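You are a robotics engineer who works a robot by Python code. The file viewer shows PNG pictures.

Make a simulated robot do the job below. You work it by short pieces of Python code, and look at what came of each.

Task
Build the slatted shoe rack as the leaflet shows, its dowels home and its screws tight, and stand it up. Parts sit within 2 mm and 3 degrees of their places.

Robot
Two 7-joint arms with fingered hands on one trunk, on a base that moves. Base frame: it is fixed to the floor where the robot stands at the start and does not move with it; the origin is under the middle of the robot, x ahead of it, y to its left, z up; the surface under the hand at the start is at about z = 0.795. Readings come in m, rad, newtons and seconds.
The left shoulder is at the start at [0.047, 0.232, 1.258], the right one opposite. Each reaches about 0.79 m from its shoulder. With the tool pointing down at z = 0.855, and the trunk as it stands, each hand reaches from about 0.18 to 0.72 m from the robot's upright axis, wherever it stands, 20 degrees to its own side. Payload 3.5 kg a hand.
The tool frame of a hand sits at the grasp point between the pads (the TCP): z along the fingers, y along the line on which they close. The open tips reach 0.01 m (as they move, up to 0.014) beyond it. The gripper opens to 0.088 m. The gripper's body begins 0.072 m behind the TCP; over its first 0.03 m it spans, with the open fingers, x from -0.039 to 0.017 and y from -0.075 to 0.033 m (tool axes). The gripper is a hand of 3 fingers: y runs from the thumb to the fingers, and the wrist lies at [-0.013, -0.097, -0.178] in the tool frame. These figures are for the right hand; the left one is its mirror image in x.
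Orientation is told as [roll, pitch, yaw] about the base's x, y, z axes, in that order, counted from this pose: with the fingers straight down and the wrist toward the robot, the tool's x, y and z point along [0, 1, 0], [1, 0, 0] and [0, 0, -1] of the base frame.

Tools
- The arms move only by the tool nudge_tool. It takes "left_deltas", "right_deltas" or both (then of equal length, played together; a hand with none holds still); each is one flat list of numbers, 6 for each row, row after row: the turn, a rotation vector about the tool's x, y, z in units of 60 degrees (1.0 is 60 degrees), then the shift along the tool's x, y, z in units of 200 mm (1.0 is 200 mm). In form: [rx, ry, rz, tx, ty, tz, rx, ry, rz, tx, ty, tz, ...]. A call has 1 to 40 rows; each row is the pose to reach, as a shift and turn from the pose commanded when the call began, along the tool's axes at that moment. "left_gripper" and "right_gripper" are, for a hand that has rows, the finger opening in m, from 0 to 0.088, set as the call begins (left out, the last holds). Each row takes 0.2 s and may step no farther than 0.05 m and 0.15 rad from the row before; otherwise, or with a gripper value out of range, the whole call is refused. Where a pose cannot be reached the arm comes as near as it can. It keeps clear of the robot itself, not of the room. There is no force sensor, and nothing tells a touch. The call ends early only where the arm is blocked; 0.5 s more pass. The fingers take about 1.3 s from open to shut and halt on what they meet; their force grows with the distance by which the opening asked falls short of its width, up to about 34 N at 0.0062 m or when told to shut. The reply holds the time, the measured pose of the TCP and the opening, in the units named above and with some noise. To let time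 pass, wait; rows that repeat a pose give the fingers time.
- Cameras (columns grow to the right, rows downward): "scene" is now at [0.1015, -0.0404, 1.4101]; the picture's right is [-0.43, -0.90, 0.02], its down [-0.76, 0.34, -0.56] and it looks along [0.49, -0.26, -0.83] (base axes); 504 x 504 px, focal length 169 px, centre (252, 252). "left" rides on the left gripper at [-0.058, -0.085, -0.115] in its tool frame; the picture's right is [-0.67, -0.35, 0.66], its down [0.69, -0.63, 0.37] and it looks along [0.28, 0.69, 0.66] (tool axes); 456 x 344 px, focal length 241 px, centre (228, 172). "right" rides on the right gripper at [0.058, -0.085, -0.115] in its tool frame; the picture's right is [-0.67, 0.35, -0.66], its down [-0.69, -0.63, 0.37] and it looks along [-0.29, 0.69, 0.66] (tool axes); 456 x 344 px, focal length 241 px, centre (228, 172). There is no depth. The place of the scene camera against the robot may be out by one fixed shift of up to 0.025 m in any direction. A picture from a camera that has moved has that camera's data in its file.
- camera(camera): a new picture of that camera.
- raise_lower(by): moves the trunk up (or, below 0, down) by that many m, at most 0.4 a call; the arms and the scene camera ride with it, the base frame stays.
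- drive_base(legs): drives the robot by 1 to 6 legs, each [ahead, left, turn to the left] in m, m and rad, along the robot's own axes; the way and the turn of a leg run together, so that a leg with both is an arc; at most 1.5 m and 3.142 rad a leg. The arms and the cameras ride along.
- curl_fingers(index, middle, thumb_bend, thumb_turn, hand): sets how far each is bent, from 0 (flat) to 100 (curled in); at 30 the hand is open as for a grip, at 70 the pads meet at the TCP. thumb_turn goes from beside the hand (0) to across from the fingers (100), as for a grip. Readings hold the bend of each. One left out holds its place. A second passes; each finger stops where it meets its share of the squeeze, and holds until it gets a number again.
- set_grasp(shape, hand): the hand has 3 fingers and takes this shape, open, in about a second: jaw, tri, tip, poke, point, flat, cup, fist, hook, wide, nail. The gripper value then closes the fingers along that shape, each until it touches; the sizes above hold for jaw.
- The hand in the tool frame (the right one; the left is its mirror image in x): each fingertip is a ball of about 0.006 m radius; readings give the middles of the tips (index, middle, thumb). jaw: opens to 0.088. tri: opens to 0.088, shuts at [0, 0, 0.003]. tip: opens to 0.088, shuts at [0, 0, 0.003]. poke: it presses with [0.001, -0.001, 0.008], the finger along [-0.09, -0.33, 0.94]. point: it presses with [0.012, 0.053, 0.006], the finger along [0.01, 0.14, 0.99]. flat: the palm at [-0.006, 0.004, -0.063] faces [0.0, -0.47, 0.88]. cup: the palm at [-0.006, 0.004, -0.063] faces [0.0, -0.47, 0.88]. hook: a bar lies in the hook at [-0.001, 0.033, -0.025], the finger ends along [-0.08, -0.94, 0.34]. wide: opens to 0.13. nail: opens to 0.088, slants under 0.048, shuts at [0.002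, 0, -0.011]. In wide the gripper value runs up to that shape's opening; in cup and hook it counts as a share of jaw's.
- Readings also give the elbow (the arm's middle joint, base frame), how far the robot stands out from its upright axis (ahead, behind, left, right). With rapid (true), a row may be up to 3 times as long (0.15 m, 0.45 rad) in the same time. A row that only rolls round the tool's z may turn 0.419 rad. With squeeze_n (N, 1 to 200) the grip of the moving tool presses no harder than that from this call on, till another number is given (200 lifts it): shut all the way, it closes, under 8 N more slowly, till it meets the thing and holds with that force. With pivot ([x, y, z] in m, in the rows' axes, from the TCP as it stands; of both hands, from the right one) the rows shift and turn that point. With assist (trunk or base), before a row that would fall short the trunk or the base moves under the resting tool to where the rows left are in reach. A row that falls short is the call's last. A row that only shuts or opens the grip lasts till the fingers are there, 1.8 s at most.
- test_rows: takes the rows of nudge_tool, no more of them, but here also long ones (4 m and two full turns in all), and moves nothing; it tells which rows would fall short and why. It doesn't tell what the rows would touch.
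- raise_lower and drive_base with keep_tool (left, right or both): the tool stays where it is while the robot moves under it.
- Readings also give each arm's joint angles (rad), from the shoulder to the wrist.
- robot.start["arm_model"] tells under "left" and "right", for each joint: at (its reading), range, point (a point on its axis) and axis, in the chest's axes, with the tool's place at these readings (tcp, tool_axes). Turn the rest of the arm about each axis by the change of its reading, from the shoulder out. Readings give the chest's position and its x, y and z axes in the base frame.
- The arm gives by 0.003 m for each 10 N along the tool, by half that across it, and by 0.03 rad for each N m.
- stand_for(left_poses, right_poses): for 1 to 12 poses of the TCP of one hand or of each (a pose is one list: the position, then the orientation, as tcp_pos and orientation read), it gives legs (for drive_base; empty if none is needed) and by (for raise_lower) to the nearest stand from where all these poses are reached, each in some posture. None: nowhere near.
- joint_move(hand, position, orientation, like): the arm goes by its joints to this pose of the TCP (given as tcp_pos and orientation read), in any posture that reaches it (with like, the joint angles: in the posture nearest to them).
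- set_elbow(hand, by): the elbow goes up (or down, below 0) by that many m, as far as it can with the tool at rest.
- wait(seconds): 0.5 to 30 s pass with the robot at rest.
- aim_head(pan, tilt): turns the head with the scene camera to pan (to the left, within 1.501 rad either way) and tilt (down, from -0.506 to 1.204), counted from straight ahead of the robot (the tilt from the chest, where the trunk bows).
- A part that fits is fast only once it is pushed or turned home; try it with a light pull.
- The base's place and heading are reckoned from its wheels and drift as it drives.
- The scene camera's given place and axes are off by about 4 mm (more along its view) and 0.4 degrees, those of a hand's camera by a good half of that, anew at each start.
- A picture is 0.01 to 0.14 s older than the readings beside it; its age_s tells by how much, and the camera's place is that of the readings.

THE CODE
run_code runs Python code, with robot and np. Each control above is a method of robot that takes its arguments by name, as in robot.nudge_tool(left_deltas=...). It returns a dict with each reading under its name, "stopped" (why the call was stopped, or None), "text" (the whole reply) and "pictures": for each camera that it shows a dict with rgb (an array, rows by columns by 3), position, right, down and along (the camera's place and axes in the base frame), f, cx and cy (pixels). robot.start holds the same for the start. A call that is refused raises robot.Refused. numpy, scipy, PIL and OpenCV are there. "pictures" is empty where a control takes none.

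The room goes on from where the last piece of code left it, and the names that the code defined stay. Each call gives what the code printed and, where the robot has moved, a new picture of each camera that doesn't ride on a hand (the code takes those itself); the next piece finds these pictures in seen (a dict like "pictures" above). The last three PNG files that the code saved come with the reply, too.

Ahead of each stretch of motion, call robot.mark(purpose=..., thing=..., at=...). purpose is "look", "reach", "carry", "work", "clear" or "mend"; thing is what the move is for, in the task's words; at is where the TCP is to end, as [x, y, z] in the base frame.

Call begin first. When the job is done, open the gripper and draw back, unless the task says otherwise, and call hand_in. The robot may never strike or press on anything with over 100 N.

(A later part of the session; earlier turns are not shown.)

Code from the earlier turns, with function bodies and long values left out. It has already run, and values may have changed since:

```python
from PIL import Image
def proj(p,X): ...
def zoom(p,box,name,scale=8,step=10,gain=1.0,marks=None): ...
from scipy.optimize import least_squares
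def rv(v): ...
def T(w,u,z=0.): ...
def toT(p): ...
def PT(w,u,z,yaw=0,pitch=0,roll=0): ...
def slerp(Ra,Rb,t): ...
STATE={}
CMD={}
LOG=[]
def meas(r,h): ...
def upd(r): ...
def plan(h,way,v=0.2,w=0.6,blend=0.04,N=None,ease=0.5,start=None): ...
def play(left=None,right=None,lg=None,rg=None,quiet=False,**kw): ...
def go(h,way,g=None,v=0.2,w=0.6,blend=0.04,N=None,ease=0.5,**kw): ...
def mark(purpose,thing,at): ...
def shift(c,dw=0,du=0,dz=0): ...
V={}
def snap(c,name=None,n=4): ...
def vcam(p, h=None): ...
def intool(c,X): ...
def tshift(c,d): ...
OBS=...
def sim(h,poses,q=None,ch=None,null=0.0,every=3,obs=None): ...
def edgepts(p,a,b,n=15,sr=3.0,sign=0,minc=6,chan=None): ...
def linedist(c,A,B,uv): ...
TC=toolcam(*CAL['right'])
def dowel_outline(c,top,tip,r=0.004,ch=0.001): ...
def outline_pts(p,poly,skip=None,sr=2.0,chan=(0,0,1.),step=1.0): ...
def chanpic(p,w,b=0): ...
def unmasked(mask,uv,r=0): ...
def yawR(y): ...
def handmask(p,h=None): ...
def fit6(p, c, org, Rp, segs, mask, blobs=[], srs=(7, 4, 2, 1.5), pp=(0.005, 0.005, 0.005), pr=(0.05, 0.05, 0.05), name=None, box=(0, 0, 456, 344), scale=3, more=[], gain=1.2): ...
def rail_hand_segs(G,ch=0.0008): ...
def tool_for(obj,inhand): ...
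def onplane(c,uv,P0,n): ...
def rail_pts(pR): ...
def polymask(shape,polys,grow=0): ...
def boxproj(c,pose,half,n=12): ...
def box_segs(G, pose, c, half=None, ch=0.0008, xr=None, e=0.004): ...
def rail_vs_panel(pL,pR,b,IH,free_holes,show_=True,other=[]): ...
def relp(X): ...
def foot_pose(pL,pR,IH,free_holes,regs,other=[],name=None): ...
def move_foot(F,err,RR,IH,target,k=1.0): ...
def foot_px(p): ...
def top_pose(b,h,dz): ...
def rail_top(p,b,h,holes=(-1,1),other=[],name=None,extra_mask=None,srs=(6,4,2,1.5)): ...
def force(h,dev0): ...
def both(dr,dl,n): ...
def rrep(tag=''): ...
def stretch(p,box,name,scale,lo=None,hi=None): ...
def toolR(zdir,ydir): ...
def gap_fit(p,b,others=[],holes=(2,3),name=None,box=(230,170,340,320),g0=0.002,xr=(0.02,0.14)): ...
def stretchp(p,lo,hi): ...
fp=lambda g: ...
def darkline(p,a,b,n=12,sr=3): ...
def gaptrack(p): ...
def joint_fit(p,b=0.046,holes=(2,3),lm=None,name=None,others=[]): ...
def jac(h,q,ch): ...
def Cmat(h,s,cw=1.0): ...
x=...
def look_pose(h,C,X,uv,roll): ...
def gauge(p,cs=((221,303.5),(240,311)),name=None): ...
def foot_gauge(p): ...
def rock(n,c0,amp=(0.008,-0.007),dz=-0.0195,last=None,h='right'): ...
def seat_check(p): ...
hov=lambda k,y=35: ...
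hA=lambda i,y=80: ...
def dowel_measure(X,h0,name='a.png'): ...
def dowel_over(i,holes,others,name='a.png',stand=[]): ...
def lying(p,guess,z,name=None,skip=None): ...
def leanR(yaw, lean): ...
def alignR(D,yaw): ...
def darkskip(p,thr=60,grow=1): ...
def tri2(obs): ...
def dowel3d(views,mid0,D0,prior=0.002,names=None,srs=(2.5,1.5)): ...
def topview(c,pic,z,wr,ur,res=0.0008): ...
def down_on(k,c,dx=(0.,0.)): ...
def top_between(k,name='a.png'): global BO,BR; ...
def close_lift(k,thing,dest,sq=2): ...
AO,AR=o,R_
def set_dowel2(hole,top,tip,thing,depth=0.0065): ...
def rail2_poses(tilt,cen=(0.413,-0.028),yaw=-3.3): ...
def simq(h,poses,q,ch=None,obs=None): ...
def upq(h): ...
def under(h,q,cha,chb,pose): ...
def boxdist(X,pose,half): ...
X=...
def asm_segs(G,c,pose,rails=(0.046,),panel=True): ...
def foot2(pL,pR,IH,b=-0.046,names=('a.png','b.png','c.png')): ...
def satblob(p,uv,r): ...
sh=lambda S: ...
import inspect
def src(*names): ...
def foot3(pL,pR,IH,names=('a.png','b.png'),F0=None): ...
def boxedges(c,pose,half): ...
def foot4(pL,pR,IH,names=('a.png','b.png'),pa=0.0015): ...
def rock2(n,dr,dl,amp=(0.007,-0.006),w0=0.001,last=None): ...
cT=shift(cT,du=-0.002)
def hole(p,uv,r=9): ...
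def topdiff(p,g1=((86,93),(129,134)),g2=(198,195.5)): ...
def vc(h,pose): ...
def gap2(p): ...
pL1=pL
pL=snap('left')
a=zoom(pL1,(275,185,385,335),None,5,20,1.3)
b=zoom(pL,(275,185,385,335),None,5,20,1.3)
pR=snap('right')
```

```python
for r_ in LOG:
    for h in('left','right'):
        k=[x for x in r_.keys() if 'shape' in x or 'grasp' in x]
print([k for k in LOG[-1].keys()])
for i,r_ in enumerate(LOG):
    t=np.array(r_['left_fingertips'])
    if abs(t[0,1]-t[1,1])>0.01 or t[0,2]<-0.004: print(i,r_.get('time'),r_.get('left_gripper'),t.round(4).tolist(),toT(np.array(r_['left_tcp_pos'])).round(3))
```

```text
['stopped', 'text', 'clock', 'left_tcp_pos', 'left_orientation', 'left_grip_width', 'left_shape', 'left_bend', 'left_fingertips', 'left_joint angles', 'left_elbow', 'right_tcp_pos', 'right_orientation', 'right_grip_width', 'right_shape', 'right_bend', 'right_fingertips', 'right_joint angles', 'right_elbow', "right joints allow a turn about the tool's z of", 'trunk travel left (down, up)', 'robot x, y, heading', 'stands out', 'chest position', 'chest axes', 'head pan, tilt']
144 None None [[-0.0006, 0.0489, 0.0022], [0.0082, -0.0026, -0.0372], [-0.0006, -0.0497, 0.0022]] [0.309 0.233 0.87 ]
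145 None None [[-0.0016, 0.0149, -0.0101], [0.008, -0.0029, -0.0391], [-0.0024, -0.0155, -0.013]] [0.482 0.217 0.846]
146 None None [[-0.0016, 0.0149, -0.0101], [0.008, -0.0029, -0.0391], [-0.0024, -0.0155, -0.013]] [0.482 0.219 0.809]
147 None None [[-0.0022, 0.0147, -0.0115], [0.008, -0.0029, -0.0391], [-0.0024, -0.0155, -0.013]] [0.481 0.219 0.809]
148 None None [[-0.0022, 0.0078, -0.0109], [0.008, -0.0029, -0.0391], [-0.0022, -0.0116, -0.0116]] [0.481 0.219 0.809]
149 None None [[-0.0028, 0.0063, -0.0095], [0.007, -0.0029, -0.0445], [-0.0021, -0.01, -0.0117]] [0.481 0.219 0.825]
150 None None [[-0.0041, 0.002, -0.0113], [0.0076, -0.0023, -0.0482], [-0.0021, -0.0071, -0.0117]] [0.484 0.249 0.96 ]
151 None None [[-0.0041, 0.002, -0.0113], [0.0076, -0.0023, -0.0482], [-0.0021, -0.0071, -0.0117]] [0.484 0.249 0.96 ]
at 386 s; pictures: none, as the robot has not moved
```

```python
DW=np.array([0.4548,0.0752]); yN=-5
def nailpose(w,u,zt,yaw):  # tips' middle at (w,u,zt)
    R_=yawR(yaw); return (T(w,u,zt)-R_@np.array([0.002,0,-0.011]),R_)
up=shift(cT,dz=0.012)
hovN=nailpose(*DW,0.7955+0.04,yN)
way=[up,PT(0.465,0.085,1.12,70),PT(0.455,0.065,1.0,25),nailpose(0.455,0.07,0.90,0),hovN]
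ps=plan('right',way,v=0.22,w=0.7); print(len(ps))
q=sim('right',ps,every=2)
q=sim('right',plan('right',[nailpose(*DW,0.80,yN)],start=hovN,v=0.05),q=q,every=9)
RH0=toolR((0,1,0),(1,0,0))
for az in(0,-20,-40):
    print('az',az); Rh=rv([0,0,np.radians(az)])@RH0
    way=[nailpose(*DW,0.83,yN),(T(0.455,0.075,0.95),slerp(yawR(yN),Rh,0.35)),(T(0.47,0.10,1.10),slerp(yawR(yN),Rh,0.85)),(T(0.487,0.195,1.13),Rh)]
    ps2=plan('right',way,v=0.12,w=0.5,start=nailpose(*DW,0.80,yN)); q2=sim('right',ps2,q=q,every=4)
```

```text
16
0 [0.475 0.174 1.094] e0.000 [ 1.92  0.66 -1.34  1.14  2.45 -1.3  -0.1 ] m0.41 elb [ 0.36 -0.18  1.23] {'yellow': 0.205, 'orange': 0.218, 'rail1': 0.09, 'tray': 0.288, 'rail1b': 0.051, 'r1top': 0.044, 'rail2': 0.002, 'rail2b': -0.003, 'leaf': 0.181, 'body': 0.333}
2 [0.47  0.14  1.126] e0.000 [ 2.    0.81 -1.39  1.32  2.41 -1.25  0.1 ] m0.45 elb [ 0.36 -0.22  1.26] {'yellow': 0.218, 'orange': 0.219, 'rail1': 0.099, 'tray': 0.336, 'rail1b': 0.066, 'r1top': 0.064, 'rail2': 0.041, 'rail2b': 0.042, 'leaf': 0.201, 'body': 0.312}
4 [0.465 0.09  1.11 ] e0.000 [ 2.06  1.01 -1.53  1.63  2.19 -1.08  0.46] m0.67 elb [ 0.34 -0.27  1.28] {'yellow': 0.229, 'orange': 0.215, 'rail1': 0.114, 'tray': 0.361, 'rail1b': 0.086, 'r1top': 0.085, 'rail2': 0.066, 'rail2b': 0.065, 'leaf': 0.197, 'body': 0.277}
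6 [0.461 0.077 1.071] e0.000 [ 2.13  1.04 -1.71  1.8   1.89 -0.96  0.93] m0.71 elb [ 0.33 -0.28  1.29] {'yellow': 0.24, 'orange': 0.225, 'rail1': 0.116, 'tray': 0.347, 'rail1b': 0.087, 'r1top': 0.083, 'rail2': 0.063, 'rail2b': 0.061, 'leaf': 0.178, 'body': 0.263}
8 [0.457 0.07  1.028] e0.000 [ 2.18  0.98 -1.86  1.91  1.63 -0.99  1.47] m0.61 elb [ 0.33 -0.26  1.3 ] {'yellow': 0.246, 'orange': 0.236, 'rail1': 0.097, 'tray': 0.331, 'rail1b': 0.096, 'r1top': 0.093, 'rail2': 0.073, 'rail2b': 0.07, 'leaf': 0.154, 'body': 0.255}
10 [0.455 0.066 0.974] e0.000 [ 2.16  0.86 -1.96  1.94  1.49 -1.11  1.97] m0.58 elb [ 0.34 -0.23  1.29] {'yellow': 0.239, 'orange': 0.239, 'rail1': 0.06, 'tray': 0.314, 'rail1b': 0.072, 'r1top': 0.058, 'rail2': 0.084, 'rail2b': 0.081, 'leaf': 0.126, 'body': 0.245}
12 [0.455 0.068 0.901] e0.000 [ 2.07  0.67 -2.04  1.86  1.45 -1.24  2.41] m0.52 elb [ 0.35 -0.18  1.26] {'yellow': 0.224, 'orange': 0.235, 'rail1': 0.03, 'tray': 0.275, 'rail1b': 0.041, 'r1top': 0.054, 'rail2': 0.078, 'rail2b': 0.087, 'leaf': 0.088, 'body': 0.255}
14 [0.455 0.073 0.833] e0.000 [ 1.95  0.52 -2.09  1.73  1.42 -1.28  2.6 ] m0.40 elb [ 0.36 -0.14  1.21] {'yellow': 0.201, 'orange': 0.224, 'rail1': 0.016, 'tray': 0.23, 'rail1b': 0.024, 'r1top': 0.072, 'rail2': 0.063, 'rail2b': 0.085, 'leaf': 0.055, 'body': 0.269}
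15 [0.455 0.073 0.824] e0.000 [ 1.93  0.5  -2.09  1.71  1.41 -1.28  2.62] m0.39 elb [ 0.36 -0.14  1.2 ] {'yellow': 0.198, 'orange': 0.222, 'rail1': 0.013, 'tray': 0.225, 'rail1b': 0.021, 'r1top': 0.076, 'rail2': 0.061, 'rail2b': 0.084, 'leaf': 0.05, 'body': 0.271}
0 [0.455 0.073 0.822] e0.000 [ 1.92  0.5  -2.09  1.71  1.41 -1.28  2.62] m0.38 elb [ 0.36 -0.14  1.2 ] {'yellow': 0.197, 'orange': 0.222, 'rail1': 0.013, 'tray': 0.224, 'rail1b': 0.02, 'r1top': 0.077, 'rail2': 0.061, 'rail2b': 0.083, 'leaf': 0.049, 'body': 0.271}
5 [0.455 0.073 0.789] e0.000 [ 1.85  0.45 -2.11  1.64  1.34 -1.26  2.64] m0.36 elb [ 0.36 -0.13  1.17] {'yellow': 0.181, 'orange': 0.212, 'rail1': 0.013, 'tray': 0.215, 'rail1b': 0.021, 'r1top': 0.099, 'rail2': 0.061, 'rail2b': 0.084, 'leaf': 0.033, 'body': 0.277}
az 0
0 [0.455 0.073 0.794] e0.000 [ 1.86  0.46 -2.11  1.65  1.35 -1.26  2.64] m0.36 elb [ 0.36 -0.13  1.18] {'yellow': 0.183, 'orange': 0.213, 'rail1': 0.013, 'tray': 0.216, 'rail1b': 0.02, 'r1top': 0.095, 'rail2': 0.061, 'rail2b': 0.084, 'leaf': 0.035, 'body': 0.276}
4 [0.455 0.074 0.878] e0.000 [ 1.97  0.72 -2.04  1.91  1.2  -1.17  2.74] m0.26 elb [ 0.36 -0.2   1.23] {'yellow': 0.189, 'orange': 0.207, 'rail1': 0.044, 'tray': 0.281, 'rail1b': 0.05, 'r1top': 0.071, 'rail2': 0.081, 'rail2b': 0.095, 'leaf': 0.077, 'body': 0.25}
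8 [0.457 0.078 0.968] e0.000 [ 1.96  1.02 -1.9   2.11  0.9  -0.99  2.88] m0.12 elb [ 0.35 -0.28  1.24] {'yellow': 0.172, 'orange': 0.181, 'rail1': 0.093, 'tray': 0.3, 'rail1b': 0.098, 'r1top': 0.093, 'rail2': 0.085, 'rail2b': 0.09, 'leaf': 0.116, 'body': 0.23}
12 [0.464 0.091 1.044] e0.000 [ 1.69  1.19 -1.54  2.16  0.63 -0.86  2.98] m0.02 elb [ 0.34 -0.34  1.2 ] {'yellow': 0.139, 'orange': 0.126, 'rail1': 0.116, 'tray': 0.323, 'rail1b': 0.091, 'r1top': 0.093, 'rail2': 0.073, 'rail2b': 0.077, 'leaf': 0.142, 'body': 0.232}
16 [0.476 0.133 1.11 ] e0.000 [ 1.3   1.01 -1.02  2.06  0.43 -0.82  2.98] m0.02 elb [ 0.35 -0.33  1.1 ] {'yellow': 0.07, 'orange': 0.039, 'rail1': 0.096, 'tray': 0.329, 'rail1b': 0.07, 'r1top': 0.066, 'rail2': 0.039, 'rail2b': 0.037, 'leaf': 0.158, 'body': 0.247}
20 [0.487 0.195 1.13 ] e0.000 [ 1.26  0.74 -0.92  1.86  0.27 -0.79  2.98] m0.02 elb [ 0.36 -0.26  1.06] {'yellow': 0.023, 'orange': 0.045, 'rail1': 0.074, 'tray': 0.302, 'rail1b': 0.042, 'r1top': 0.041, 'rail2': 0.027, 'rail2b': 0.02, 'leaf': 0.155, 'body': 0.27}
az -20
0 [0.455 0.073 0.794] e0.000 [ 1.86  0.46 -2.11  1.65  1.35 -1.26  2.64] m0.36 elb [ 0.36 -0.13  1.18] {'yellow': 0.183, 'orange': 0.213, 'rail1': 0.013, 'tray': 0.216, 'rail1b': 0.02, 'r1top': 0.095, 'rail2': 0.061, 'rail2b': 0.084, 'leaf': 0.035, 'body': 0.276}
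4 [0.455 0.074 0.879] e0.000 [ 1.99  0.68 -2.05  1.92  1.21 -1.24  2.84] m0.16 elb [ 0.36 -0.19  1.23] {'yellow': 0.195, 'orange': 0.214, 'rail1': 0.039, 'tray': 0.275, 'rail1b': 0.047, 'r1top': 0.07, 'rail2': 0.081, 'rail2b': 0.095, 'leaf': 0.079, 'body': 0.244}
8 [0.457 0.078 0.968] e0.000 [ 1.74  0.98 -1.64  2.14  0.98 -1.4   2.98] m0.02 elb [ 0.37 -0.28  1.2 ] {'yellow': 0.143, 'orange': 0.133, 'rail1': 0.079, 'tray': 0.3, 'rail1b': 0.087, 'r1top': 0.077, 'rail2': 0.085, 'rail2b': 0.09, 'leaf': 0.123, 'body': 0.21}
12 [0.464 0.091 1.044] e0.000 [ 1.3   0.98 -1.06  2.22  0.76 -1.5   2.98] m0.02 elb [ 0.36 -0.32  1.1 ] {'yellow': 0.063, 'orange': 0.036, 'rail1': 0.105, 'tray': 0.323, 'rail1b': 0.091, 'r1top': 0.093, 'rail2': 0.073, 'rail2b': 0.077, 'leaf': 0.152, 'body': 0.197}
16 [0.476 0.133 1.11 ] e0.000 [ 1.1   0.69 -0.77  2.12  0.44 -1.48  2.98] m0.02 elb [ 0.35 -0.27  1.02] {'yellow': 0.001, 'orange': 0.032, 'rail1': 0.078, 'tray': 0.329, 'rail1b': 0.06, 'r1top': 0.06, 'rail2': 0.039, 'rail2b': 0.038, 'leaf': 0.171, 'body': 0.203}
20 [0.487 0.195 1.13 ] e0.000 [ 1.12  0.43 -0.74  1.9   0.19 -1.38  2.98] m0.02 elb [ 0.34 -0.2   0.99] {'yellow': 0.04, 'orange': 0.1, 'rail1': 0.047, 'tray': 0.302, 'rail1b': 0.026, 'r1top': 0.027, 'rail2': 0.02, 'rail2b': 0.02, 'leaf': 0.168, 'body': 0.23}
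az -40
0 [0.455 0.073 0.794] e0.000 [ 1.86  0.46 -2.11  1.65  1.35 -1.26  2.64] m0.36 elb [ 0.36 -0.13  1.18] {'yellow': 0.183, 'orange': 0.213, 'rail1': 0.013, 'tray': 0.216, 'rail1b': 0.02, 'r1top': 0.095, 'rail2': 0.061, 'rail2b': 0.084, 'leaf': 0.035, 'body': 0.276}
4 [0.455 0.074 0.875] e0.000 [ 2.    0.64 -2.07  1.91  1.24 -1.3   2.92] m0.09 elb [ 0.36 -0.17  1.23] {'yellow': 0.202, 'orange': 0.221, 'rail1': 0.032, 'tray': 0.266, 'rail1b': 0.042, 'r1top': 0.071, 'rail2': 0.078, 'rail2b': 0.095, 'leaf': 0.08, 'body': 0.241}
8 [0.456 0.077 0.96 ] e0.000 [ 1.4   0.84 -1.26  2.13  1.07 -1.9   2.98] m0.02 elb [ 0.37 -0.28  1.1 ] {'yellow': 0.057, 'orange': 0.059, 'rail1': 0.06, 'tray': 0.298, 'rail1b': 0.073, 'r1top': 0.058, 'rail2': 0.085, 'rail2b': 0.091, 'leaf': 0.125, 'body': 0.2}
12 [0.463 0.089 1.032] e0.000 [ 1.09  0.67 -0.84  2.2   0.77 -2.06  2.98] m0.02 elb [ 0.34 -0.27  1.01] {'yellow': 0.0, 'orange': 0.036, 'rail1': 0.083, 'tray': 0.318, 'rail1b': 0.083, 'r1top': 0.084, 'rail2': 0.075, 'rail2b': 0.079, 'leaf': 0.158, 'body': 0.178}
16 [0.472 0.114 1.1  ] e0.000 [ 1.01  0.42 -0.69  2.13  0.36 -1.97  2.98] m0.02 elb [ 0.32 -0.21  0.96] {'yellow': 0.042, 'orange': 0.096, 'rail1': 0.073, 'tray': 0.336, 'rail1b': 0.058, 'r1top': 0.057, 'rail2': 0.052, 'rail2b': 0.053, 'leaf': 0.183, 'body': 0.177}
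20 [0.486 0.191 1.129] e0.000 [ 1.06  0.1  -0.65  1.81 -0.07 -1.74  2.98] m0.02 elb [ 0.29 -0.12  0.95] {'yellow': 0.129, 'orange': 0.189, 'rail1': 0.013, 'tray': 0.304, 'rail1b': 0.015, 'r1top': 0.014, 'rail2': 0.018, 'rail2b': 0.018, 'leaf': 0.183, 'body': 0.211}
21 [0.487 0.195 1.13 ] e0.000 [ 1.06  0.08 -0.65  1.79 -0.1  -1.72  2.98] m0.02 elb [ 0.29 -0.11  0.95] {'yellow': 0.134, 'orange': 0.195, 'rail1': 0.009, 'tray': 0.302, 'rail1b': 0.011, 'r1top': 0.01, 'rail2': 0.018, 'rail2b': 0.02, 'leaf': 0.183, 'body': 0.213}
at 386 s; pictures: none, as the robot has not moved
```

```python
for az in(15,30,45):
    print('az',az); Rh=rv([0,0,np.radians(az)])@RH0
    way=[nailpose(*DW,0.83,yN),(T(0.455,0.07,0.90),slerp(yawR(yN),Rh,0.3)),(T(0.47,0.10,1.08),slerp(yawR(yN),Rh,0.85)),(T(0.487,0.195,1.13),Rh)]
    ps2=plan('right',way,v=0.12,w=0.5,start=nailpose(*DW,0.80,yN)); q2=sim('right',ps2,q=q,every=3)
```

```text
az 15
0 [0.455 0.073 0.794] e0.000 [ 1.86  0.46 -2.11  1.65  1.35 -1.26  2.64] m0.36 elb [ 0.36 -0.13  1.18] {'yellow': 0.183, 'orange': 0.213, 'rail1': 0.013, 'tray': 0.216, 'rail1b': 0.02, 'r1top': 0.095, 'rail2': 0.061, 'rail2b': 0.084, 'leaf': 0.035, 'body': 0.276}
3 [0.455 0.072 0.85 ] e0.000 [ 1.93  0.66 -2.06  1.85  1.22 -1.16  2.67] m0.33 elb [ 0.37 -0.18  1.22] {'yellow': 0.182, 'orange': 0.202, 'rail1': 0.039, 'tray': 0.264, 'rail1b': 0.045, 'r1top': 0.09, 'rail2': 0.077, 'rail2b': 0.094, 'leaf': 0.062, 'body': 0.26}
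6 [0.456 0.072 0.903] e0.000 [ 1.9   0.92 -1.96  2.    0.95 -0.95  2.71] m0.29 elb [ 0.36 -0.26  1.22] {'yellow': 0.155, 'orange': 0.17, 'rail1': 0.083, 'tray': 0.289, 'rail1b': 0.086, 'r1top': 0.089, 'rail2': 0.091, 'rail2b': 0.097, 'leaf': 0.083, 'body': 0.251}
9 [0.46  0.081 0.963] e0.000 [ 1.82  1.1  -1.82  2.06  0.73 -0.7   2.74] m0.27 elb [ 0.35 -0.31  1.22] {'yellow': 0.137, 'orange': 0.146, 'rail1': 0.12, 'tray': 0.296, 'rail1b': 0.097, 'r1top': 0.118, 'rail2': 0.082, 'rail2b': 0.087, 'leaf': 0.104, 'body': 0.257}
12 [0.465 0.091 1.025] e0.000 [ 1.67  1.21 -1.61  2.05  0.5  -0.47  2.83] m0.17 elb [ 0.34 -0.35  1.2 ] {'yellow': 0.122, 'orange': 0.12, 'rail1': 0.117, 'tray': 0.313, 'rail1b': 0.092, 'r1top': 0.101, 'rail2': 0.073, 'rail2b': 0.076, 'leaf': 0.125, 'body': 0.27}
15 [0.473 0.117 1.086] e0.000 [ 1.45  1.16 -1.29  1.97  0.28 -0.32  2.96] m0.04 elb [ 0.35 -0.35  1.15] {'yellow': 0.099, 'orange': 0.08, 'rail1': 0.108, 'tray': 0.325, 'rail1b': 0.077, 'r1top': 0.071, 'rail2': 0.049, 'rail2b': 0.049, 'leaf': 0.142, 'body': 0.287}
18 [0.484 0.178 1.121] e0.000 [ 1.4   0.93 -1.13  1.78  0.21 -0.29  2.98] m0.02 elb [ 0.37 -0.3   1.11] {'yellow': 0.07, 'orange': 0.057, 'rail1': 0.09, 'tray': 0.306, 'rail1b': 0.06, 'r1top': 0.058, 'rail2': 0.023, 'rail2b': 0.013, 'leaf': 0.144, 'body': 0.307}
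20 [0.487 0.195 1.13 ] e0.000 [ 1.39  0.86 -1.1   1.72  0.18 -0.28  2.98] m0.02 elb [ 0.37 -0.28  1.11] {'yellow': 0.06, 'orange': 0.059, 'rail1': 0.087, 'tray': 0.302, 'rail1b': 0.055, 'r1top': 0.053, 'rail2': 0.031, 'rail2b': 0.02, 'leaf': 0.144, 'body': 0.314}
az 30
0 [0.455 0.073 0.794] e0.000 [ 1.86  0.46 -2.11  1.65  1.35 -1.26  2.64] m0.36 elb [ 0.36 -0.13  1.18] {'yellow': 0.183, 'orange': 0.213, 'rail1': 0.013, 'tray': 0.216, 'rail1b': 0.02, 'r1top': 0.095, 'rail2': 0.061, 'rail2b': 0.084, 'leaf': 0.035, 'body': 0.276}
3 [0.455 0.072 0.848] e0.000 [ 1.93  0.66 -2.05  1.83  1.24 -1.13  2.61] m0.39 elb [ 0.37 -0.18  1.21] {'yellow': 0.181, 'orange': 0.201, 'rail1': 0.04, 'tray': 0.263, 'rail1b': 0.044, 'r1top': 0.091, 'rail2': 0.075, 'rail2b': 0.092, 'leaf': 0.059, 'body': 0.265}
6 [0.456 0.072 0.897] e0.000 [ 1.9   0.91 -1.96  1.96  1.03 -0.86  2.54] m0.46 elb [ 0.36 -0.26  1.22] {'yellow': 0.154, 'orange': 0.169, 'rail1': 0.085, 'tray': 0.288, 'rail1b': 0.086, 'r1top': 0.09, 'rail2': 0.092, 'rail2b': 0.097, 'leaf': 0.078, 'body': 0.263}
9 [0.459 0.079 0.953] e0.000 [ 1.85  1.09 -1.87  1.98  0.92 -0.53  2.42] m0.53 elb [ 0.35 -0.31  1.22] {'yellow': 0.139, 'orange': 0.151, 'rail1': 0.122, 'tray': 0.294, 'rail1b': 0.099, 'r1top': 0.12, 'rail2': 0.084, 'rail2b': 0.089, 'leaf': 0.097, 'body': 0.278}
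12 [0.464 0.089 1.011] e0.000 [ 1.81  1.18 -1.79  1.93  0.86 -0.18  2.32] m0.58 elb [ 0.34 -0.34  1.22] {'yellow': 0.132, 'orange': 0.139, 'rail1': 0.118, 'tray': 0.308, 'rail1b': 0.093, 'r1top': 0.109, 'rail2': 0.075, 'rail2b': 0.078, 'leaf': 0.115, 'body': 0.3}
15 [0.47  0.104 1.07 ] e0.000 [ 1.74  1.19 -1.68  1.83  0.82  0.14  2.27] m0.68 elb [ 0.34 -0.34  1.21] {'yellow': 0.127, 'orange': 0.129, 'rail1': 0.112, 'tray': 0.326, 'rail1b': 0.084, 'r1top': 0.08, 'rail2': 0.061, 'rail2b': 0.063, 'leaf': 0.128, 'body': 0.324}
18 [0.481 0.159 1.111] e0.000 [ 1.68  1.01 -1.56  1.64  0.83  0.28  2.25] m0.75 elb [ 0.36 -0.3   1.18] {'yellow': 0.129, 'orange': 0.119, 'rail1': 0.1, 'tray': 0.311, 'rail1b': 0.062, 'r1top': 0.058, 'rail2': 0.022, 'rail2b': 0.016, 'leaf': 0.127, 'body': 0.349}
21 [0.487 0.195 1.13 ] e0.000 [ 1.68  0.89 -1.52  1.5   0.83  0.35  2.25] m0.75 elb [ 0.37 -0.26  1.18] {'yellow': 0.129, 'orange': 0.124, 'rail1': 0.102, 'tray': 0.302, 'rail1b': 0.068, 'r1top': 0.066, 'rail2': 0.031, 'rail2b': 0.02, 'leaf': 0.125, 'body': 0.364}
az 45
0 [0.455 0.073 0.794] e0.000 [ 1.86  0.46 -2.11  1.65  1.35 -1.26  2.64] m0.36 elb [ 0.36 -0.13  1.18] {'yellow': 0.183, 'orange': 0.213, 'rail1': 0.013, 'tray': 0.216, 'rail1b': 0.02, 'r1top': 0.095, 'rail2': 0.061, 'rail2b': 0.084, 'leaf': 0.035, 'body': 0.276}
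3 [0.455 0.072 0.846] e0.000 [ 1.92  0.66 -2.05  1.81  1.27 -1.12  2.56] m0.44 elb [ 0.37 -0.18  1.21] {'yellow': 0.18, 'orange': 0.2, 'rail1': 0.039, 'tray': 0.262, 'rail1b': 0.043, 'r1top': 0.092, 'rail2': 0.074, 'rail2b': 0.091, 'leaf': 0.058, 'body': 0.268}
6 [0.455 0.071 0.892] e0.000 [ 1.9   0.91 -1.97  1.91  1.13 -0.8   2.37] m0.60 elb [ 0.36 -0.26  1.22] {'yellow': 0.154, 'orange': 0.17, 'rail1': 0.085, 'tray': 0.288, 'rail1b': 0.084, 'r1top': 0.091, 'rail2': 0.092, 'rail2b': 0.097, 'leaf': 0.074, 'body': 0.274}
9 [0.459 0.077 0.944] e0.000 [ 1.91  1.05 -1.95  1.9   1.2  -0.4   2.05] m0.61 elb [ 0.35 -0.3   1.23] {'yellow': 0.146, 'orange': 0.162, 'rail1': 0.122, 'tray': 0.293, 'rail1b': 0.099, 'r1top': 0.12, 'rail2': 0.086, 'rail2b': 0.091, 'leaf': 0.09, 'body': 0.296}
12 [0.463 0.086 0.998] e0.000 [ 1.72  1.15 -1.67  1.81  2.07 -0.3   1.07] m0.70 elb [ 0.35 -0.33  1.2 ] {'yellow': 0.124, 'orange': 0.125, 'rail1': 0.118, 'tray': 0.304, 'rail1b': 0.094, 'r1top': 0.118, 'rail2': 0.077, 'rail2b': 0.081, 'leaf': 0.106, 'body': 0.325}
15 [0.468 0.096 1.053] e0.000 [ 1.37  1.1  -1.16  1.67  2.53 -0.55  0.68] m0.33 elb [ 0.35 -0.35  1.13] {'yellow': 0.082, 'orange': 0.06, 'rail1': 0.116, 'tray': 0.323, 'rail1b': 0.089, 'r1top': 0.088, 'rail2': 0.068, 'rail2b': 0.07, 'leaf': 0.113, 'body': 0.345}
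18 [0.477 0.139 1.101] e0.000 [ 1.31  0.88 -0.95  1.45  2.74 -0.72  0.54] m0.12 elb [ 0.36 -0.3   1.09] {'yellow': 0.049, 'orange': 0.042, 'rail1': 0.101, 'tray': 0.318, 'rail1b': 0.066, 'r1top': 0.061, 'rail2': 0.031, 'rail2b': 0.028, 'leaf': 0.112, 'body': 0.377}
21 [0.486 0.191 1.128] e0.000 [ 1.36  0.66 -0.88  1.2   2.83 -0.82  0.48] m0.03 elb [ 0.37 -0.23  1.08] {'yellow': 0.049, 'orange': 0.08, 'rail1': 0.106, 'tray': 0.301, 'rail1b': 0.068, 'r1top': 0.065, 'rail2': 0.029, 'rail2b': 0.017, 'leaf': 0.1, 'body': 0.405}
22 [0.487 0.195 1.13 ] e0.000 [ 1.37  0.64 -0.87  1.18  2.84 -0.83  0.47] m0.02 elb [ 0.37 -0.22  1.08] {'yellow': 0.051, 'orange': 0.084, 'rail1': 0.108, 'tray': 0.3, 'rail1b': 0.07, 'r1top': 0.067, 'rail2': 0.031, 'rail2b': 0.02, 'leaf': 0.099, 'body': 0.407}
at 386 s; pictures: none, as the robot has not moved
```

```python
mark('clear','far rail',shift(cT,dz=0.02,du=-0.02)[0])
go('right',[shift(cT,dz=0.0),shift(cT,dz=0.02,du=-0.02)],v=0.1,blend=0.01)
mark('reach','dowel (the one lying on the table)',nailpose(*DW,0.80,yN)[0])
upd(robot.set_grasp(shape='nail',hand='right'))
hovN=nailpose(*DW,0.7955+0.035,yN)
way=[PT(0.465,0.085,1.11,70),PT(0.455,0.06,1.0,25),nailpose(0.455,0.068,0.90,0),hovN]
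go('right',way,g=0.018,v=0.22,w=0.7)
pR=snap('right','R44',n=6); print(STATE['right_fingertips'])
x=lying(pR,[DW[0],DW[1],np.radians(85)],0.7965,name='a.png',skip=lambda a:not unmasked(handmask(pR),a,0.5)[0])
zoom(pR,(0,0,456,344),'b.png',2,50,1.2); zoom(pR,(180,160,280,270),'c.png',9,10,1.8)
```

```text
right t=387.9 T [0.4728 0.1547 1.1382] rpy [-0.1  0.1 92.2] dev mm [-0.2  0.3 -0.4] deg [-0.06 -0.06  0.08] grip 0.0139 elb [ 0.36 -0.19  1.26] q [ 2.    0.73 -1.34  1.18  2.52 -1.37 -0.05] 
right t=392.7 T [0.4542 0.0726 0.8191] rpy [-0.4 -0.1 -4.9] dev mm [-0.4 -0.6 -0.4] deg [-0.41 -0.08  0.11] grip 0.0182 elb [ 0.36 -0.14  1.19] q [ 1.88  0.51 -2.06  1.71  1.39 -1.33  2.63] 
[[0.0026, 0.0146, -0.0111], [-0.0062, -0.0025, -0.0389], [0.0018, -0.0158, -0.0111]]
Traceback (most recent call last):
  File "code213", line 9, in <module>
    x=lying(pR,[DW[0],DW[1],np.radians(85)],0.7965,name='a.png',skip=lambda a:not unmasked(handmask(pR),a,0.5)[0])
  File "code141", line 6, in lying
    s=least_squares(lambda x:polydist(dowel_outline(c,*ends(x)),E)/0.4,x,loss='soft_l1',x_scale=[1e-3,1e-3,.05]); x=s.x
  File "code141", line 6, in <lambda>
    s=least_squares(lambda x:polydist(dowel_outline(c,*ends(x)),E)/0.4,x,loss='soft_l1',x_scale=[1e-3,1e-3,.05]); x=s.x
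                             ~~~~~~~~^^^^^^^^^^^^^^^^^^^^^^^^^^^^^
  File "code37", line 12, in polydist
    return ((pts_[:,None]-a[None])*n[None]).sum(2).max(1)
             ~~~~~~~~~~~~^~~~~~~~
ValueError: operands could not be broadcast together with shapes (0,1) (1,54,2)
at 393 s; pictures: scene
```

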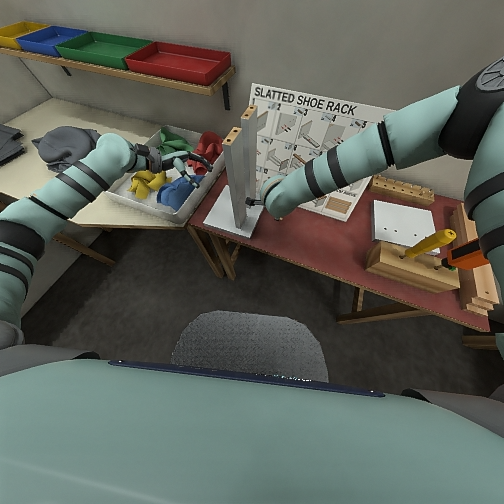

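```python
zoom(pR,(0,0,456,344),'b.png',2,50,1.2); c=vcam(pR); zoom(pR,(160,170,270,280),'c.png',9,10,1.8,marks=[proj(c,T(DW[0],DW[1]+d,0.8005)) for d in(-0.0175,0,0.0175)])
pL=snap('left'); zoom(pL,(280,130,456,300),'a.png',5,20,1.4)
```

```text
at 393 s; pictures: b.png, c.png, a.png
```

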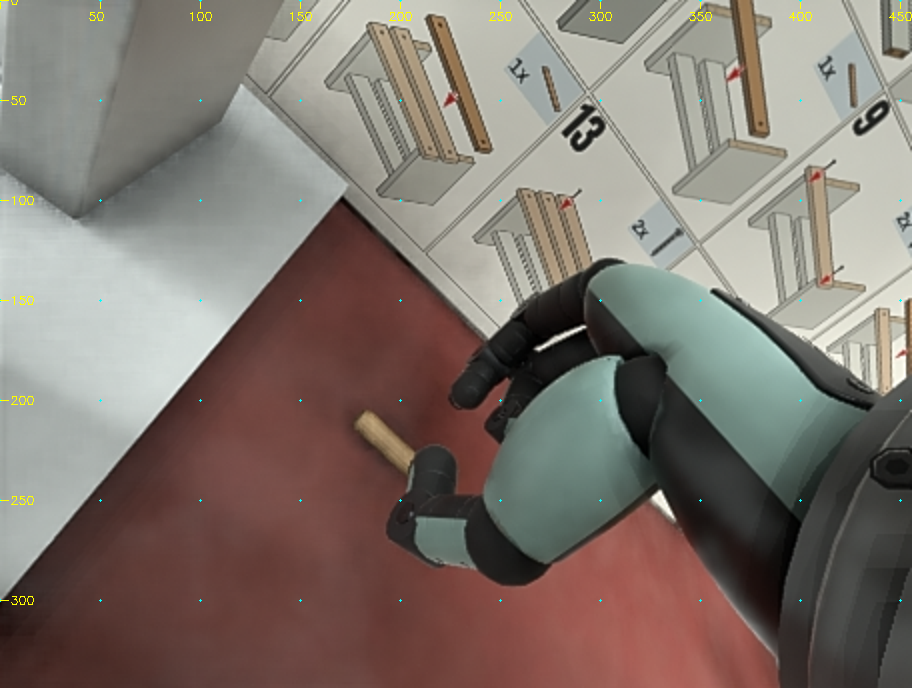

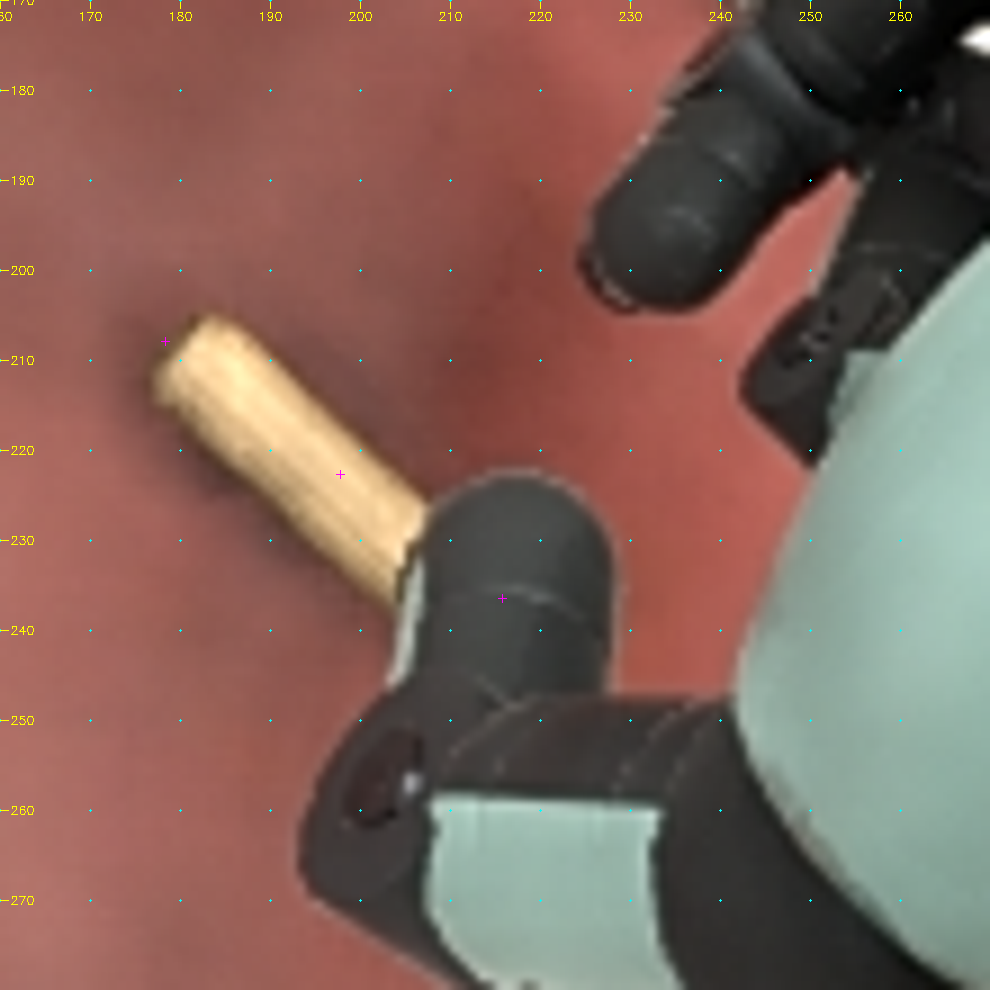

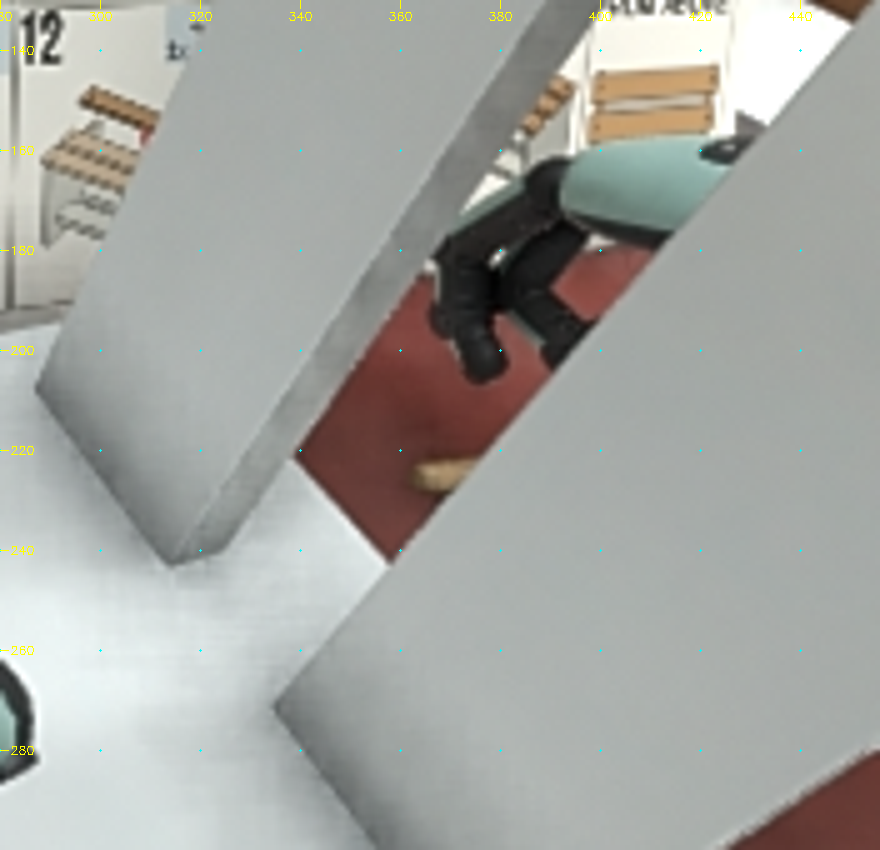

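```python
mk=polymask(pR['rgb'].shape,[np.array([[204,236],[207,226],[216,220],[230,228],[230,275],[192,270]])],1)
x=lying(pR,[DW[0],DW[1],np.radians(85)],0.7960,name='a.png',skip=lambda a:not unmasked(mk,a,0.5)[0])
c=vcam(pR); X=T(x[0],x[1],0.8000); print('dowel middle in tool',(intool(c,X)*1e3).round(1)); print(STATE['right_fingertips'])
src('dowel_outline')
print([proj(TC,np.array(t)).round(1) for t in STATE['right_fingertips']])
```

```text
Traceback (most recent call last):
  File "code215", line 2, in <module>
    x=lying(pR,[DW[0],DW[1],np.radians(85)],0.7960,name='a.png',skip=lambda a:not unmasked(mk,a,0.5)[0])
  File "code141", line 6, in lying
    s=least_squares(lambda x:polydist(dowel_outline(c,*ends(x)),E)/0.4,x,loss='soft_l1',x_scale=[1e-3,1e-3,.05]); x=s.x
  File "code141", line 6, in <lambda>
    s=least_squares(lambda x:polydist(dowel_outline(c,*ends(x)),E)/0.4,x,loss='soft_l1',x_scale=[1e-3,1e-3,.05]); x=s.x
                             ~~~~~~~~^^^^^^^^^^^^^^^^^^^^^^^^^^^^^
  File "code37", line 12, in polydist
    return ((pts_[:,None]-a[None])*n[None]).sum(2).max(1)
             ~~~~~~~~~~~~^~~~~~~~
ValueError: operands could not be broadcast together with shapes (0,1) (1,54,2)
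at 393 s; pictures: none, as the robot has not moved
```

```python
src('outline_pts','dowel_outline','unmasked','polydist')
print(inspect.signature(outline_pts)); print(unmasked(mk,np.array([190.,215.]),0.5))
c=vcam(pR); ends=lambda x:(T(x[0]-0.015*np.cos(x[2]),x[1]-0.015*np.sin(x[2]),0.8),T(x[0]+0.015*np.cos(x[2]),x[1]+0.015*np.sin(x[2]),0.8))
O=dowel_outline(c,*ends([DW[0],DW[1],np.radians(85)])); print(O.shape,O.min(0),O.max(0))
for sr in(5,3,1.5): print(len(outline_pts(pR,O,sr=sr)),len(outline_pts(pR,O,sr=sr,chan=(0,1.,0))))
print(pR['rgb'][215,188],pR['rgb'][210,200])
```

```text
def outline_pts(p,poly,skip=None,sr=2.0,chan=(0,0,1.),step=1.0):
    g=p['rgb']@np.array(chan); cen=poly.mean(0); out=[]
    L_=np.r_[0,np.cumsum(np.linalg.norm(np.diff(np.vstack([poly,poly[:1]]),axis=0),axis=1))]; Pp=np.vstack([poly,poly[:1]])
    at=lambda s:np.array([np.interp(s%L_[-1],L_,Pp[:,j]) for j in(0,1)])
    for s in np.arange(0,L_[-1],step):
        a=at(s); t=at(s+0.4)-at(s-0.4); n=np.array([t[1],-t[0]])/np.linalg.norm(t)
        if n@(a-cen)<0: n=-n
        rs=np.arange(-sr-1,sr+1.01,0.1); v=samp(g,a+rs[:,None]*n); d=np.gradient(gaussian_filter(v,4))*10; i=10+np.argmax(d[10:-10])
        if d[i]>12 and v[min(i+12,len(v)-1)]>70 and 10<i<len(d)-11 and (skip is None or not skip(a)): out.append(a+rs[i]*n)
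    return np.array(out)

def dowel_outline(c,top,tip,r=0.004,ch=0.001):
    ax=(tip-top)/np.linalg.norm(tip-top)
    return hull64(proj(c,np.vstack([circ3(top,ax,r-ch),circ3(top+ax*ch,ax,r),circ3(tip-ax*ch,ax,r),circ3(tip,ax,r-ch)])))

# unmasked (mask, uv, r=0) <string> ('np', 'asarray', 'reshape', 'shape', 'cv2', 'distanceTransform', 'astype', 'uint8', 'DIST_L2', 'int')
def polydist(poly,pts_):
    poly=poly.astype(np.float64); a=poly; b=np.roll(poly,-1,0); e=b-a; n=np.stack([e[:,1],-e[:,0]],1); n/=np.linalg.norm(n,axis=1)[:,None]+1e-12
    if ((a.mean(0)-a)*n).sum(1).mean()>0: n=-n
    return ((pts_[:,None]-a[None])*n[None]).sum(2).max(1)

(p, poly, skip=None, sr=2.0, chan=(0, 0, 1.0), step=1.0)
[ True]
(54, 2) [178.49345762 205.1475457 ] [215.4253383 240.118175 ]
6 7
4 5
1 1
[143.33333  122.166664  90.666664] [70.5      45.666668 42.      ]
at 393 s; pictures: none, as the robot has not moved
```

```python
inv=lambda p,w=(0,1.,0):dict(p,rgb=np.repeat((255-p['rgb']@np.array(w))[:,:,None],3,2))
x=lying(inv(pR),[DW[0],DW[1],np.radians(85)],0.7960,name='a.png',skip=lambda a:not unmasked(mk,a,0.5)[0])
c=vcam(pR); X=T(x[0],x[1],0.8000); print('dowel middle in tool',(intool(c,X)*1e3).round(1)); print(STATE['right_fingertips'])
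print([proj(TC,np.array(t)).round(1) for t in STATE['right_fingertips']])
G=chanpic(pR,(0.33,0.33,0.34)); m=polymask(pR['rgb'].shape,[np.array([[160,344],[190,220],[225,150],[300,120],[456,180],[456,344]])],1)
o_,R_=fit6(pR,c,AO,AR,asm_segs(G,c,(AO,AR),rails=(-0.046,)),m,pp=(0.003,0.003,0.002),pr=(0.004,0.004,0.01),name='b.png',box=(0,0,260,320),scale=3); print(toT(o_))
```

```text
lying [0.4539 0.0755] dir 84.5 rms 0.33 74
dowel middle in tool [ 3.  -0.6 19.1]
[[0.0026, 0.0146, -0.0111], [-0.0062, -0.0025, -0.0389], [0.0018, -0.0158, -0.0111]]
[array([234. , 195.5]), array([269.3, 213.1]), array([216.9, 234.2])]
 fit6 d mm [0.4 1.8 3.5] deg [-0.02 -0.09 -0.  ] sd [0.1 0.2 0.5] [0.22 0.16 0.06] edges [(18, -0.0), (30, -0.0), (28, -0.0), (28, -0.0)] blobs []
[0.42324116 0.1881021  0.81598954]
at 393 s; pictures: a.png, b.png
```

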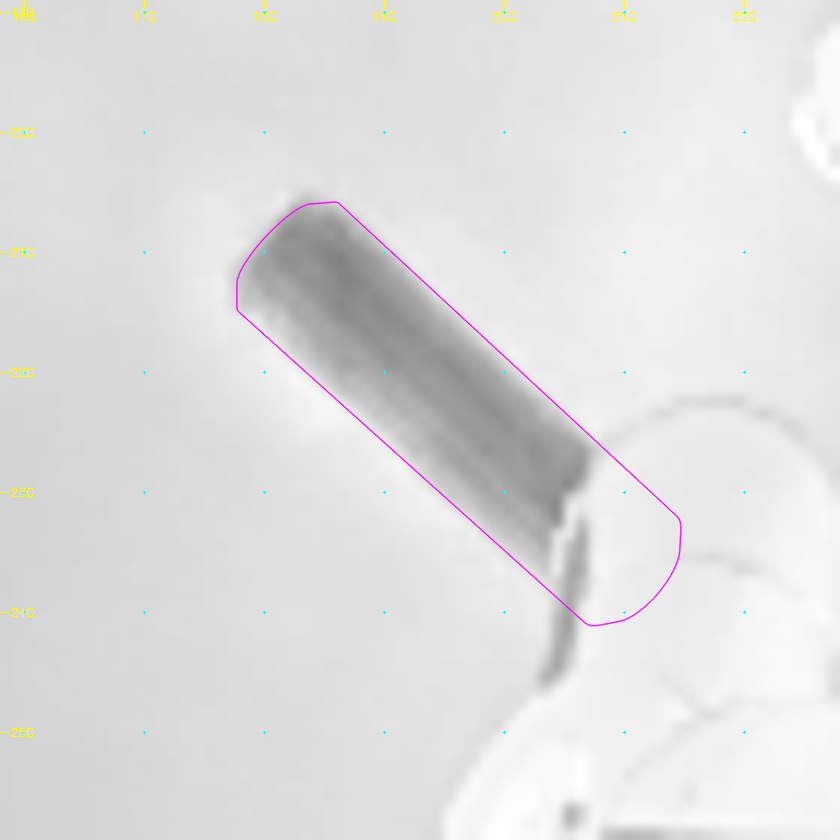

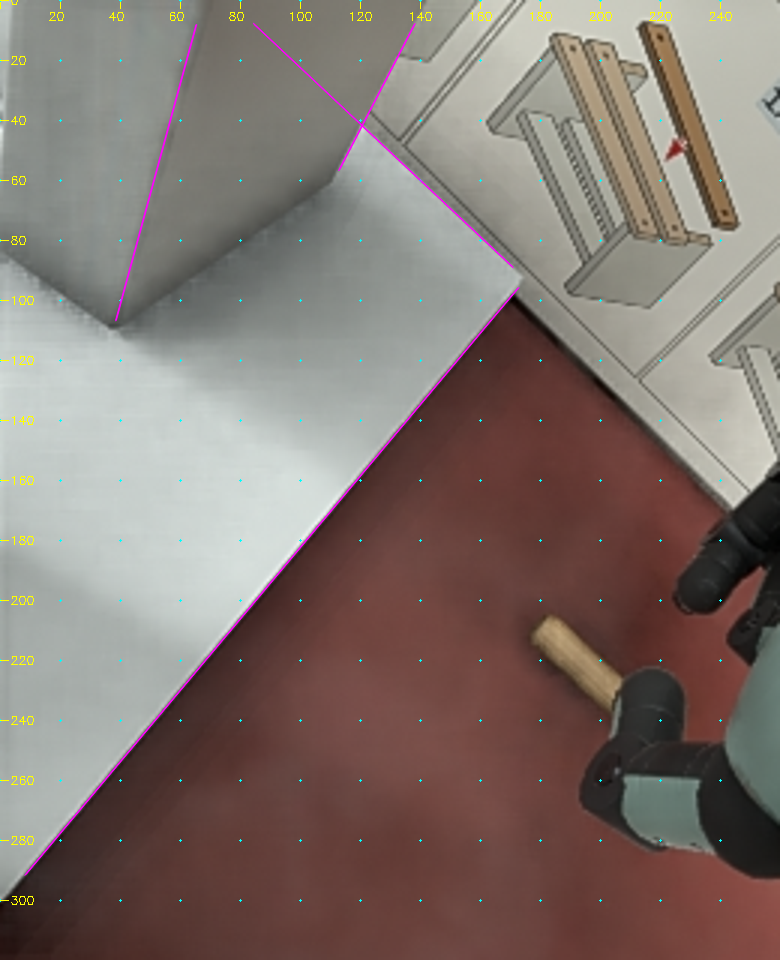

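```python
c0=CMD['right']; dev0=(meas(STATE,'right')[0]-c0[0])[2]
cN=tshift(c0,(0.0025,-0.0005,0.0285))
go('right',[tshift(c0,(0.0025,-0.0005,0.018)),cN],v=0.05,blend=0.004)
print('F',force('right',dev0),STATE['right_fingertips'])
pR=snap('right','R45',n=6); zoom(pR,(180,170,270,260),'a.png',10,10,1.8,marks=[proj(TC,np.array(t)) for t in STATE['right_fingertips']])
pL=snap('left'); zoom(pL,(345,185,405,245),'b.png',14,10,1.6)
```

```text
right t=394.1 T [0.4531 0.0761 0.7912] rpy [-0.4 -0.1 -4.8] dev mm [-1.3  0.3  0.2] deg [-0.41 -0.08  0.23] grip 0.0183 elb [ 0.37 -0.13  1.17] q [ 1.84  0.46 -2.08  1.66  1.35 -1.31  2.66] 
F 1.99999999999978 [[0.0026, 0.0146, -0.0111], [-0.0062, -0.0025, -0.0389], [0.0018, -0.0158, -0.0111]]
at 394 s; pictures: scene, a.png, b.png
```

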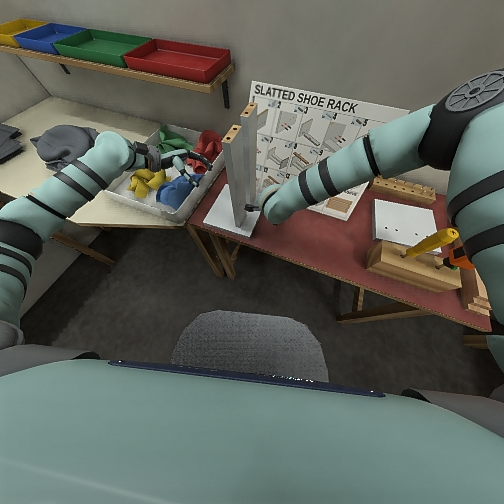

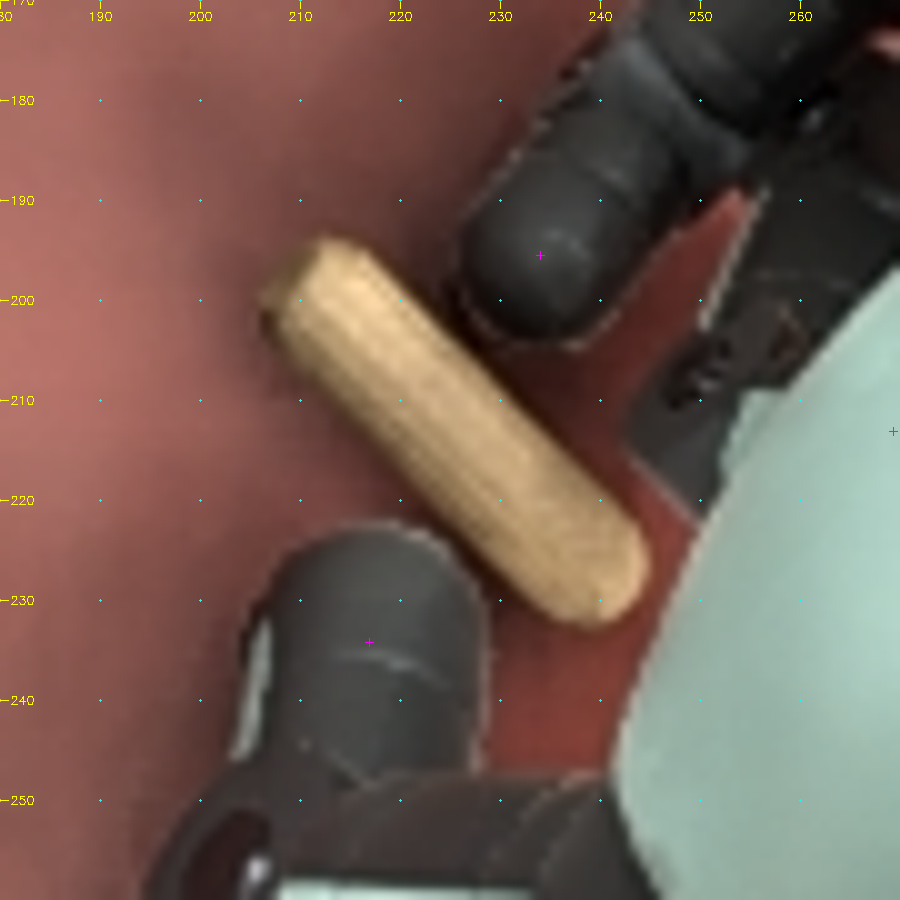

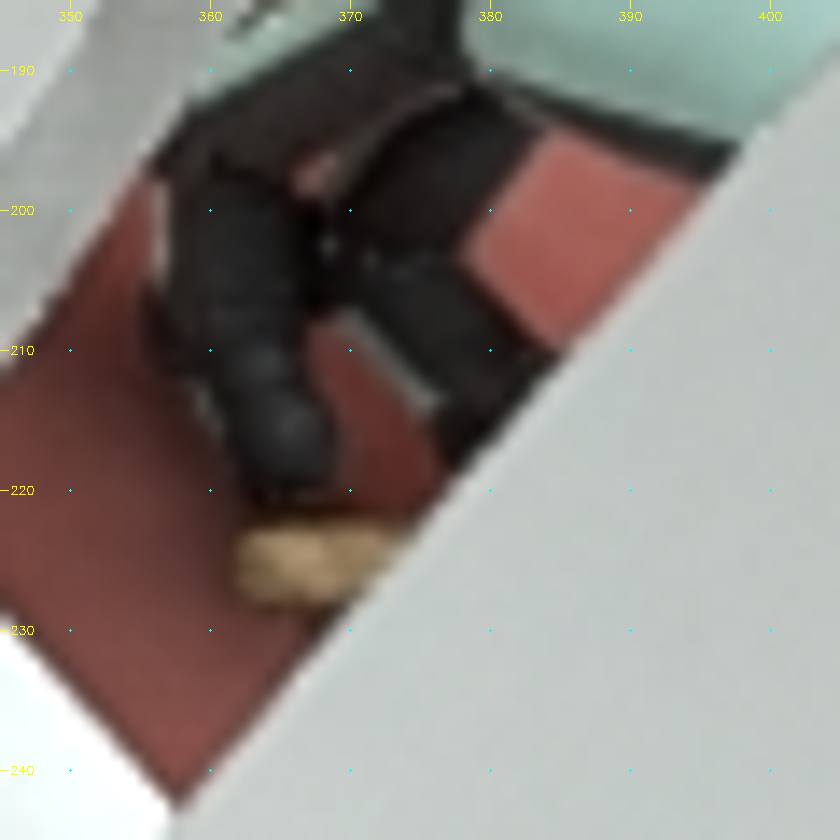

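```python
p0=V['R44']; p1=V['R45']
mk1=polymask(pR['rgb'].shape,[np.array([[207,226],[216,221],[224,223],[229,231],[230,275],[192,270]])],1)
for z in(0.793,0.795,0.797):
    a=lying(inv(p0),[DW[0],DW[1],np.radians(85)],z,skip=lambda a:not unmasked(mk,a,0.5)[0]); b=lying(inv(p1),[DW[0],DW[1],np.radians(85)],z,name='a.png' if z==0.795 else None,skip=lambda a:not unmasked(mk1,a,0.5)[0])
    print(z,'in tool',(intool(vcam(p1),T(b[0],b[1],z+0.004))*1e3).round(1))
```

```text
lying [0.4557 0.0744] dir 84.3 rms 0.29 74
lying [0.4565 0.0746] dir 82.8 rms 0.44 106
0.793 in tool [-1.2  3.5 -5.8]
lying [0.4545 0.0751] dir 84.4 rms 0.32 74
lying [0.4548 0.0748] dir 82.5 rms 0.46 95
0.795 in tool [-1.1  1.8 -7.8]
lying [0.4534 0.0758] dir 84.8 rms 0.34 75
lying [0.4534 0.0782] dir 84.4 rms 0.47 94
0.797 in tool [ 2.   0.2 -9.8]
at 394 s; pictures: a.png
```

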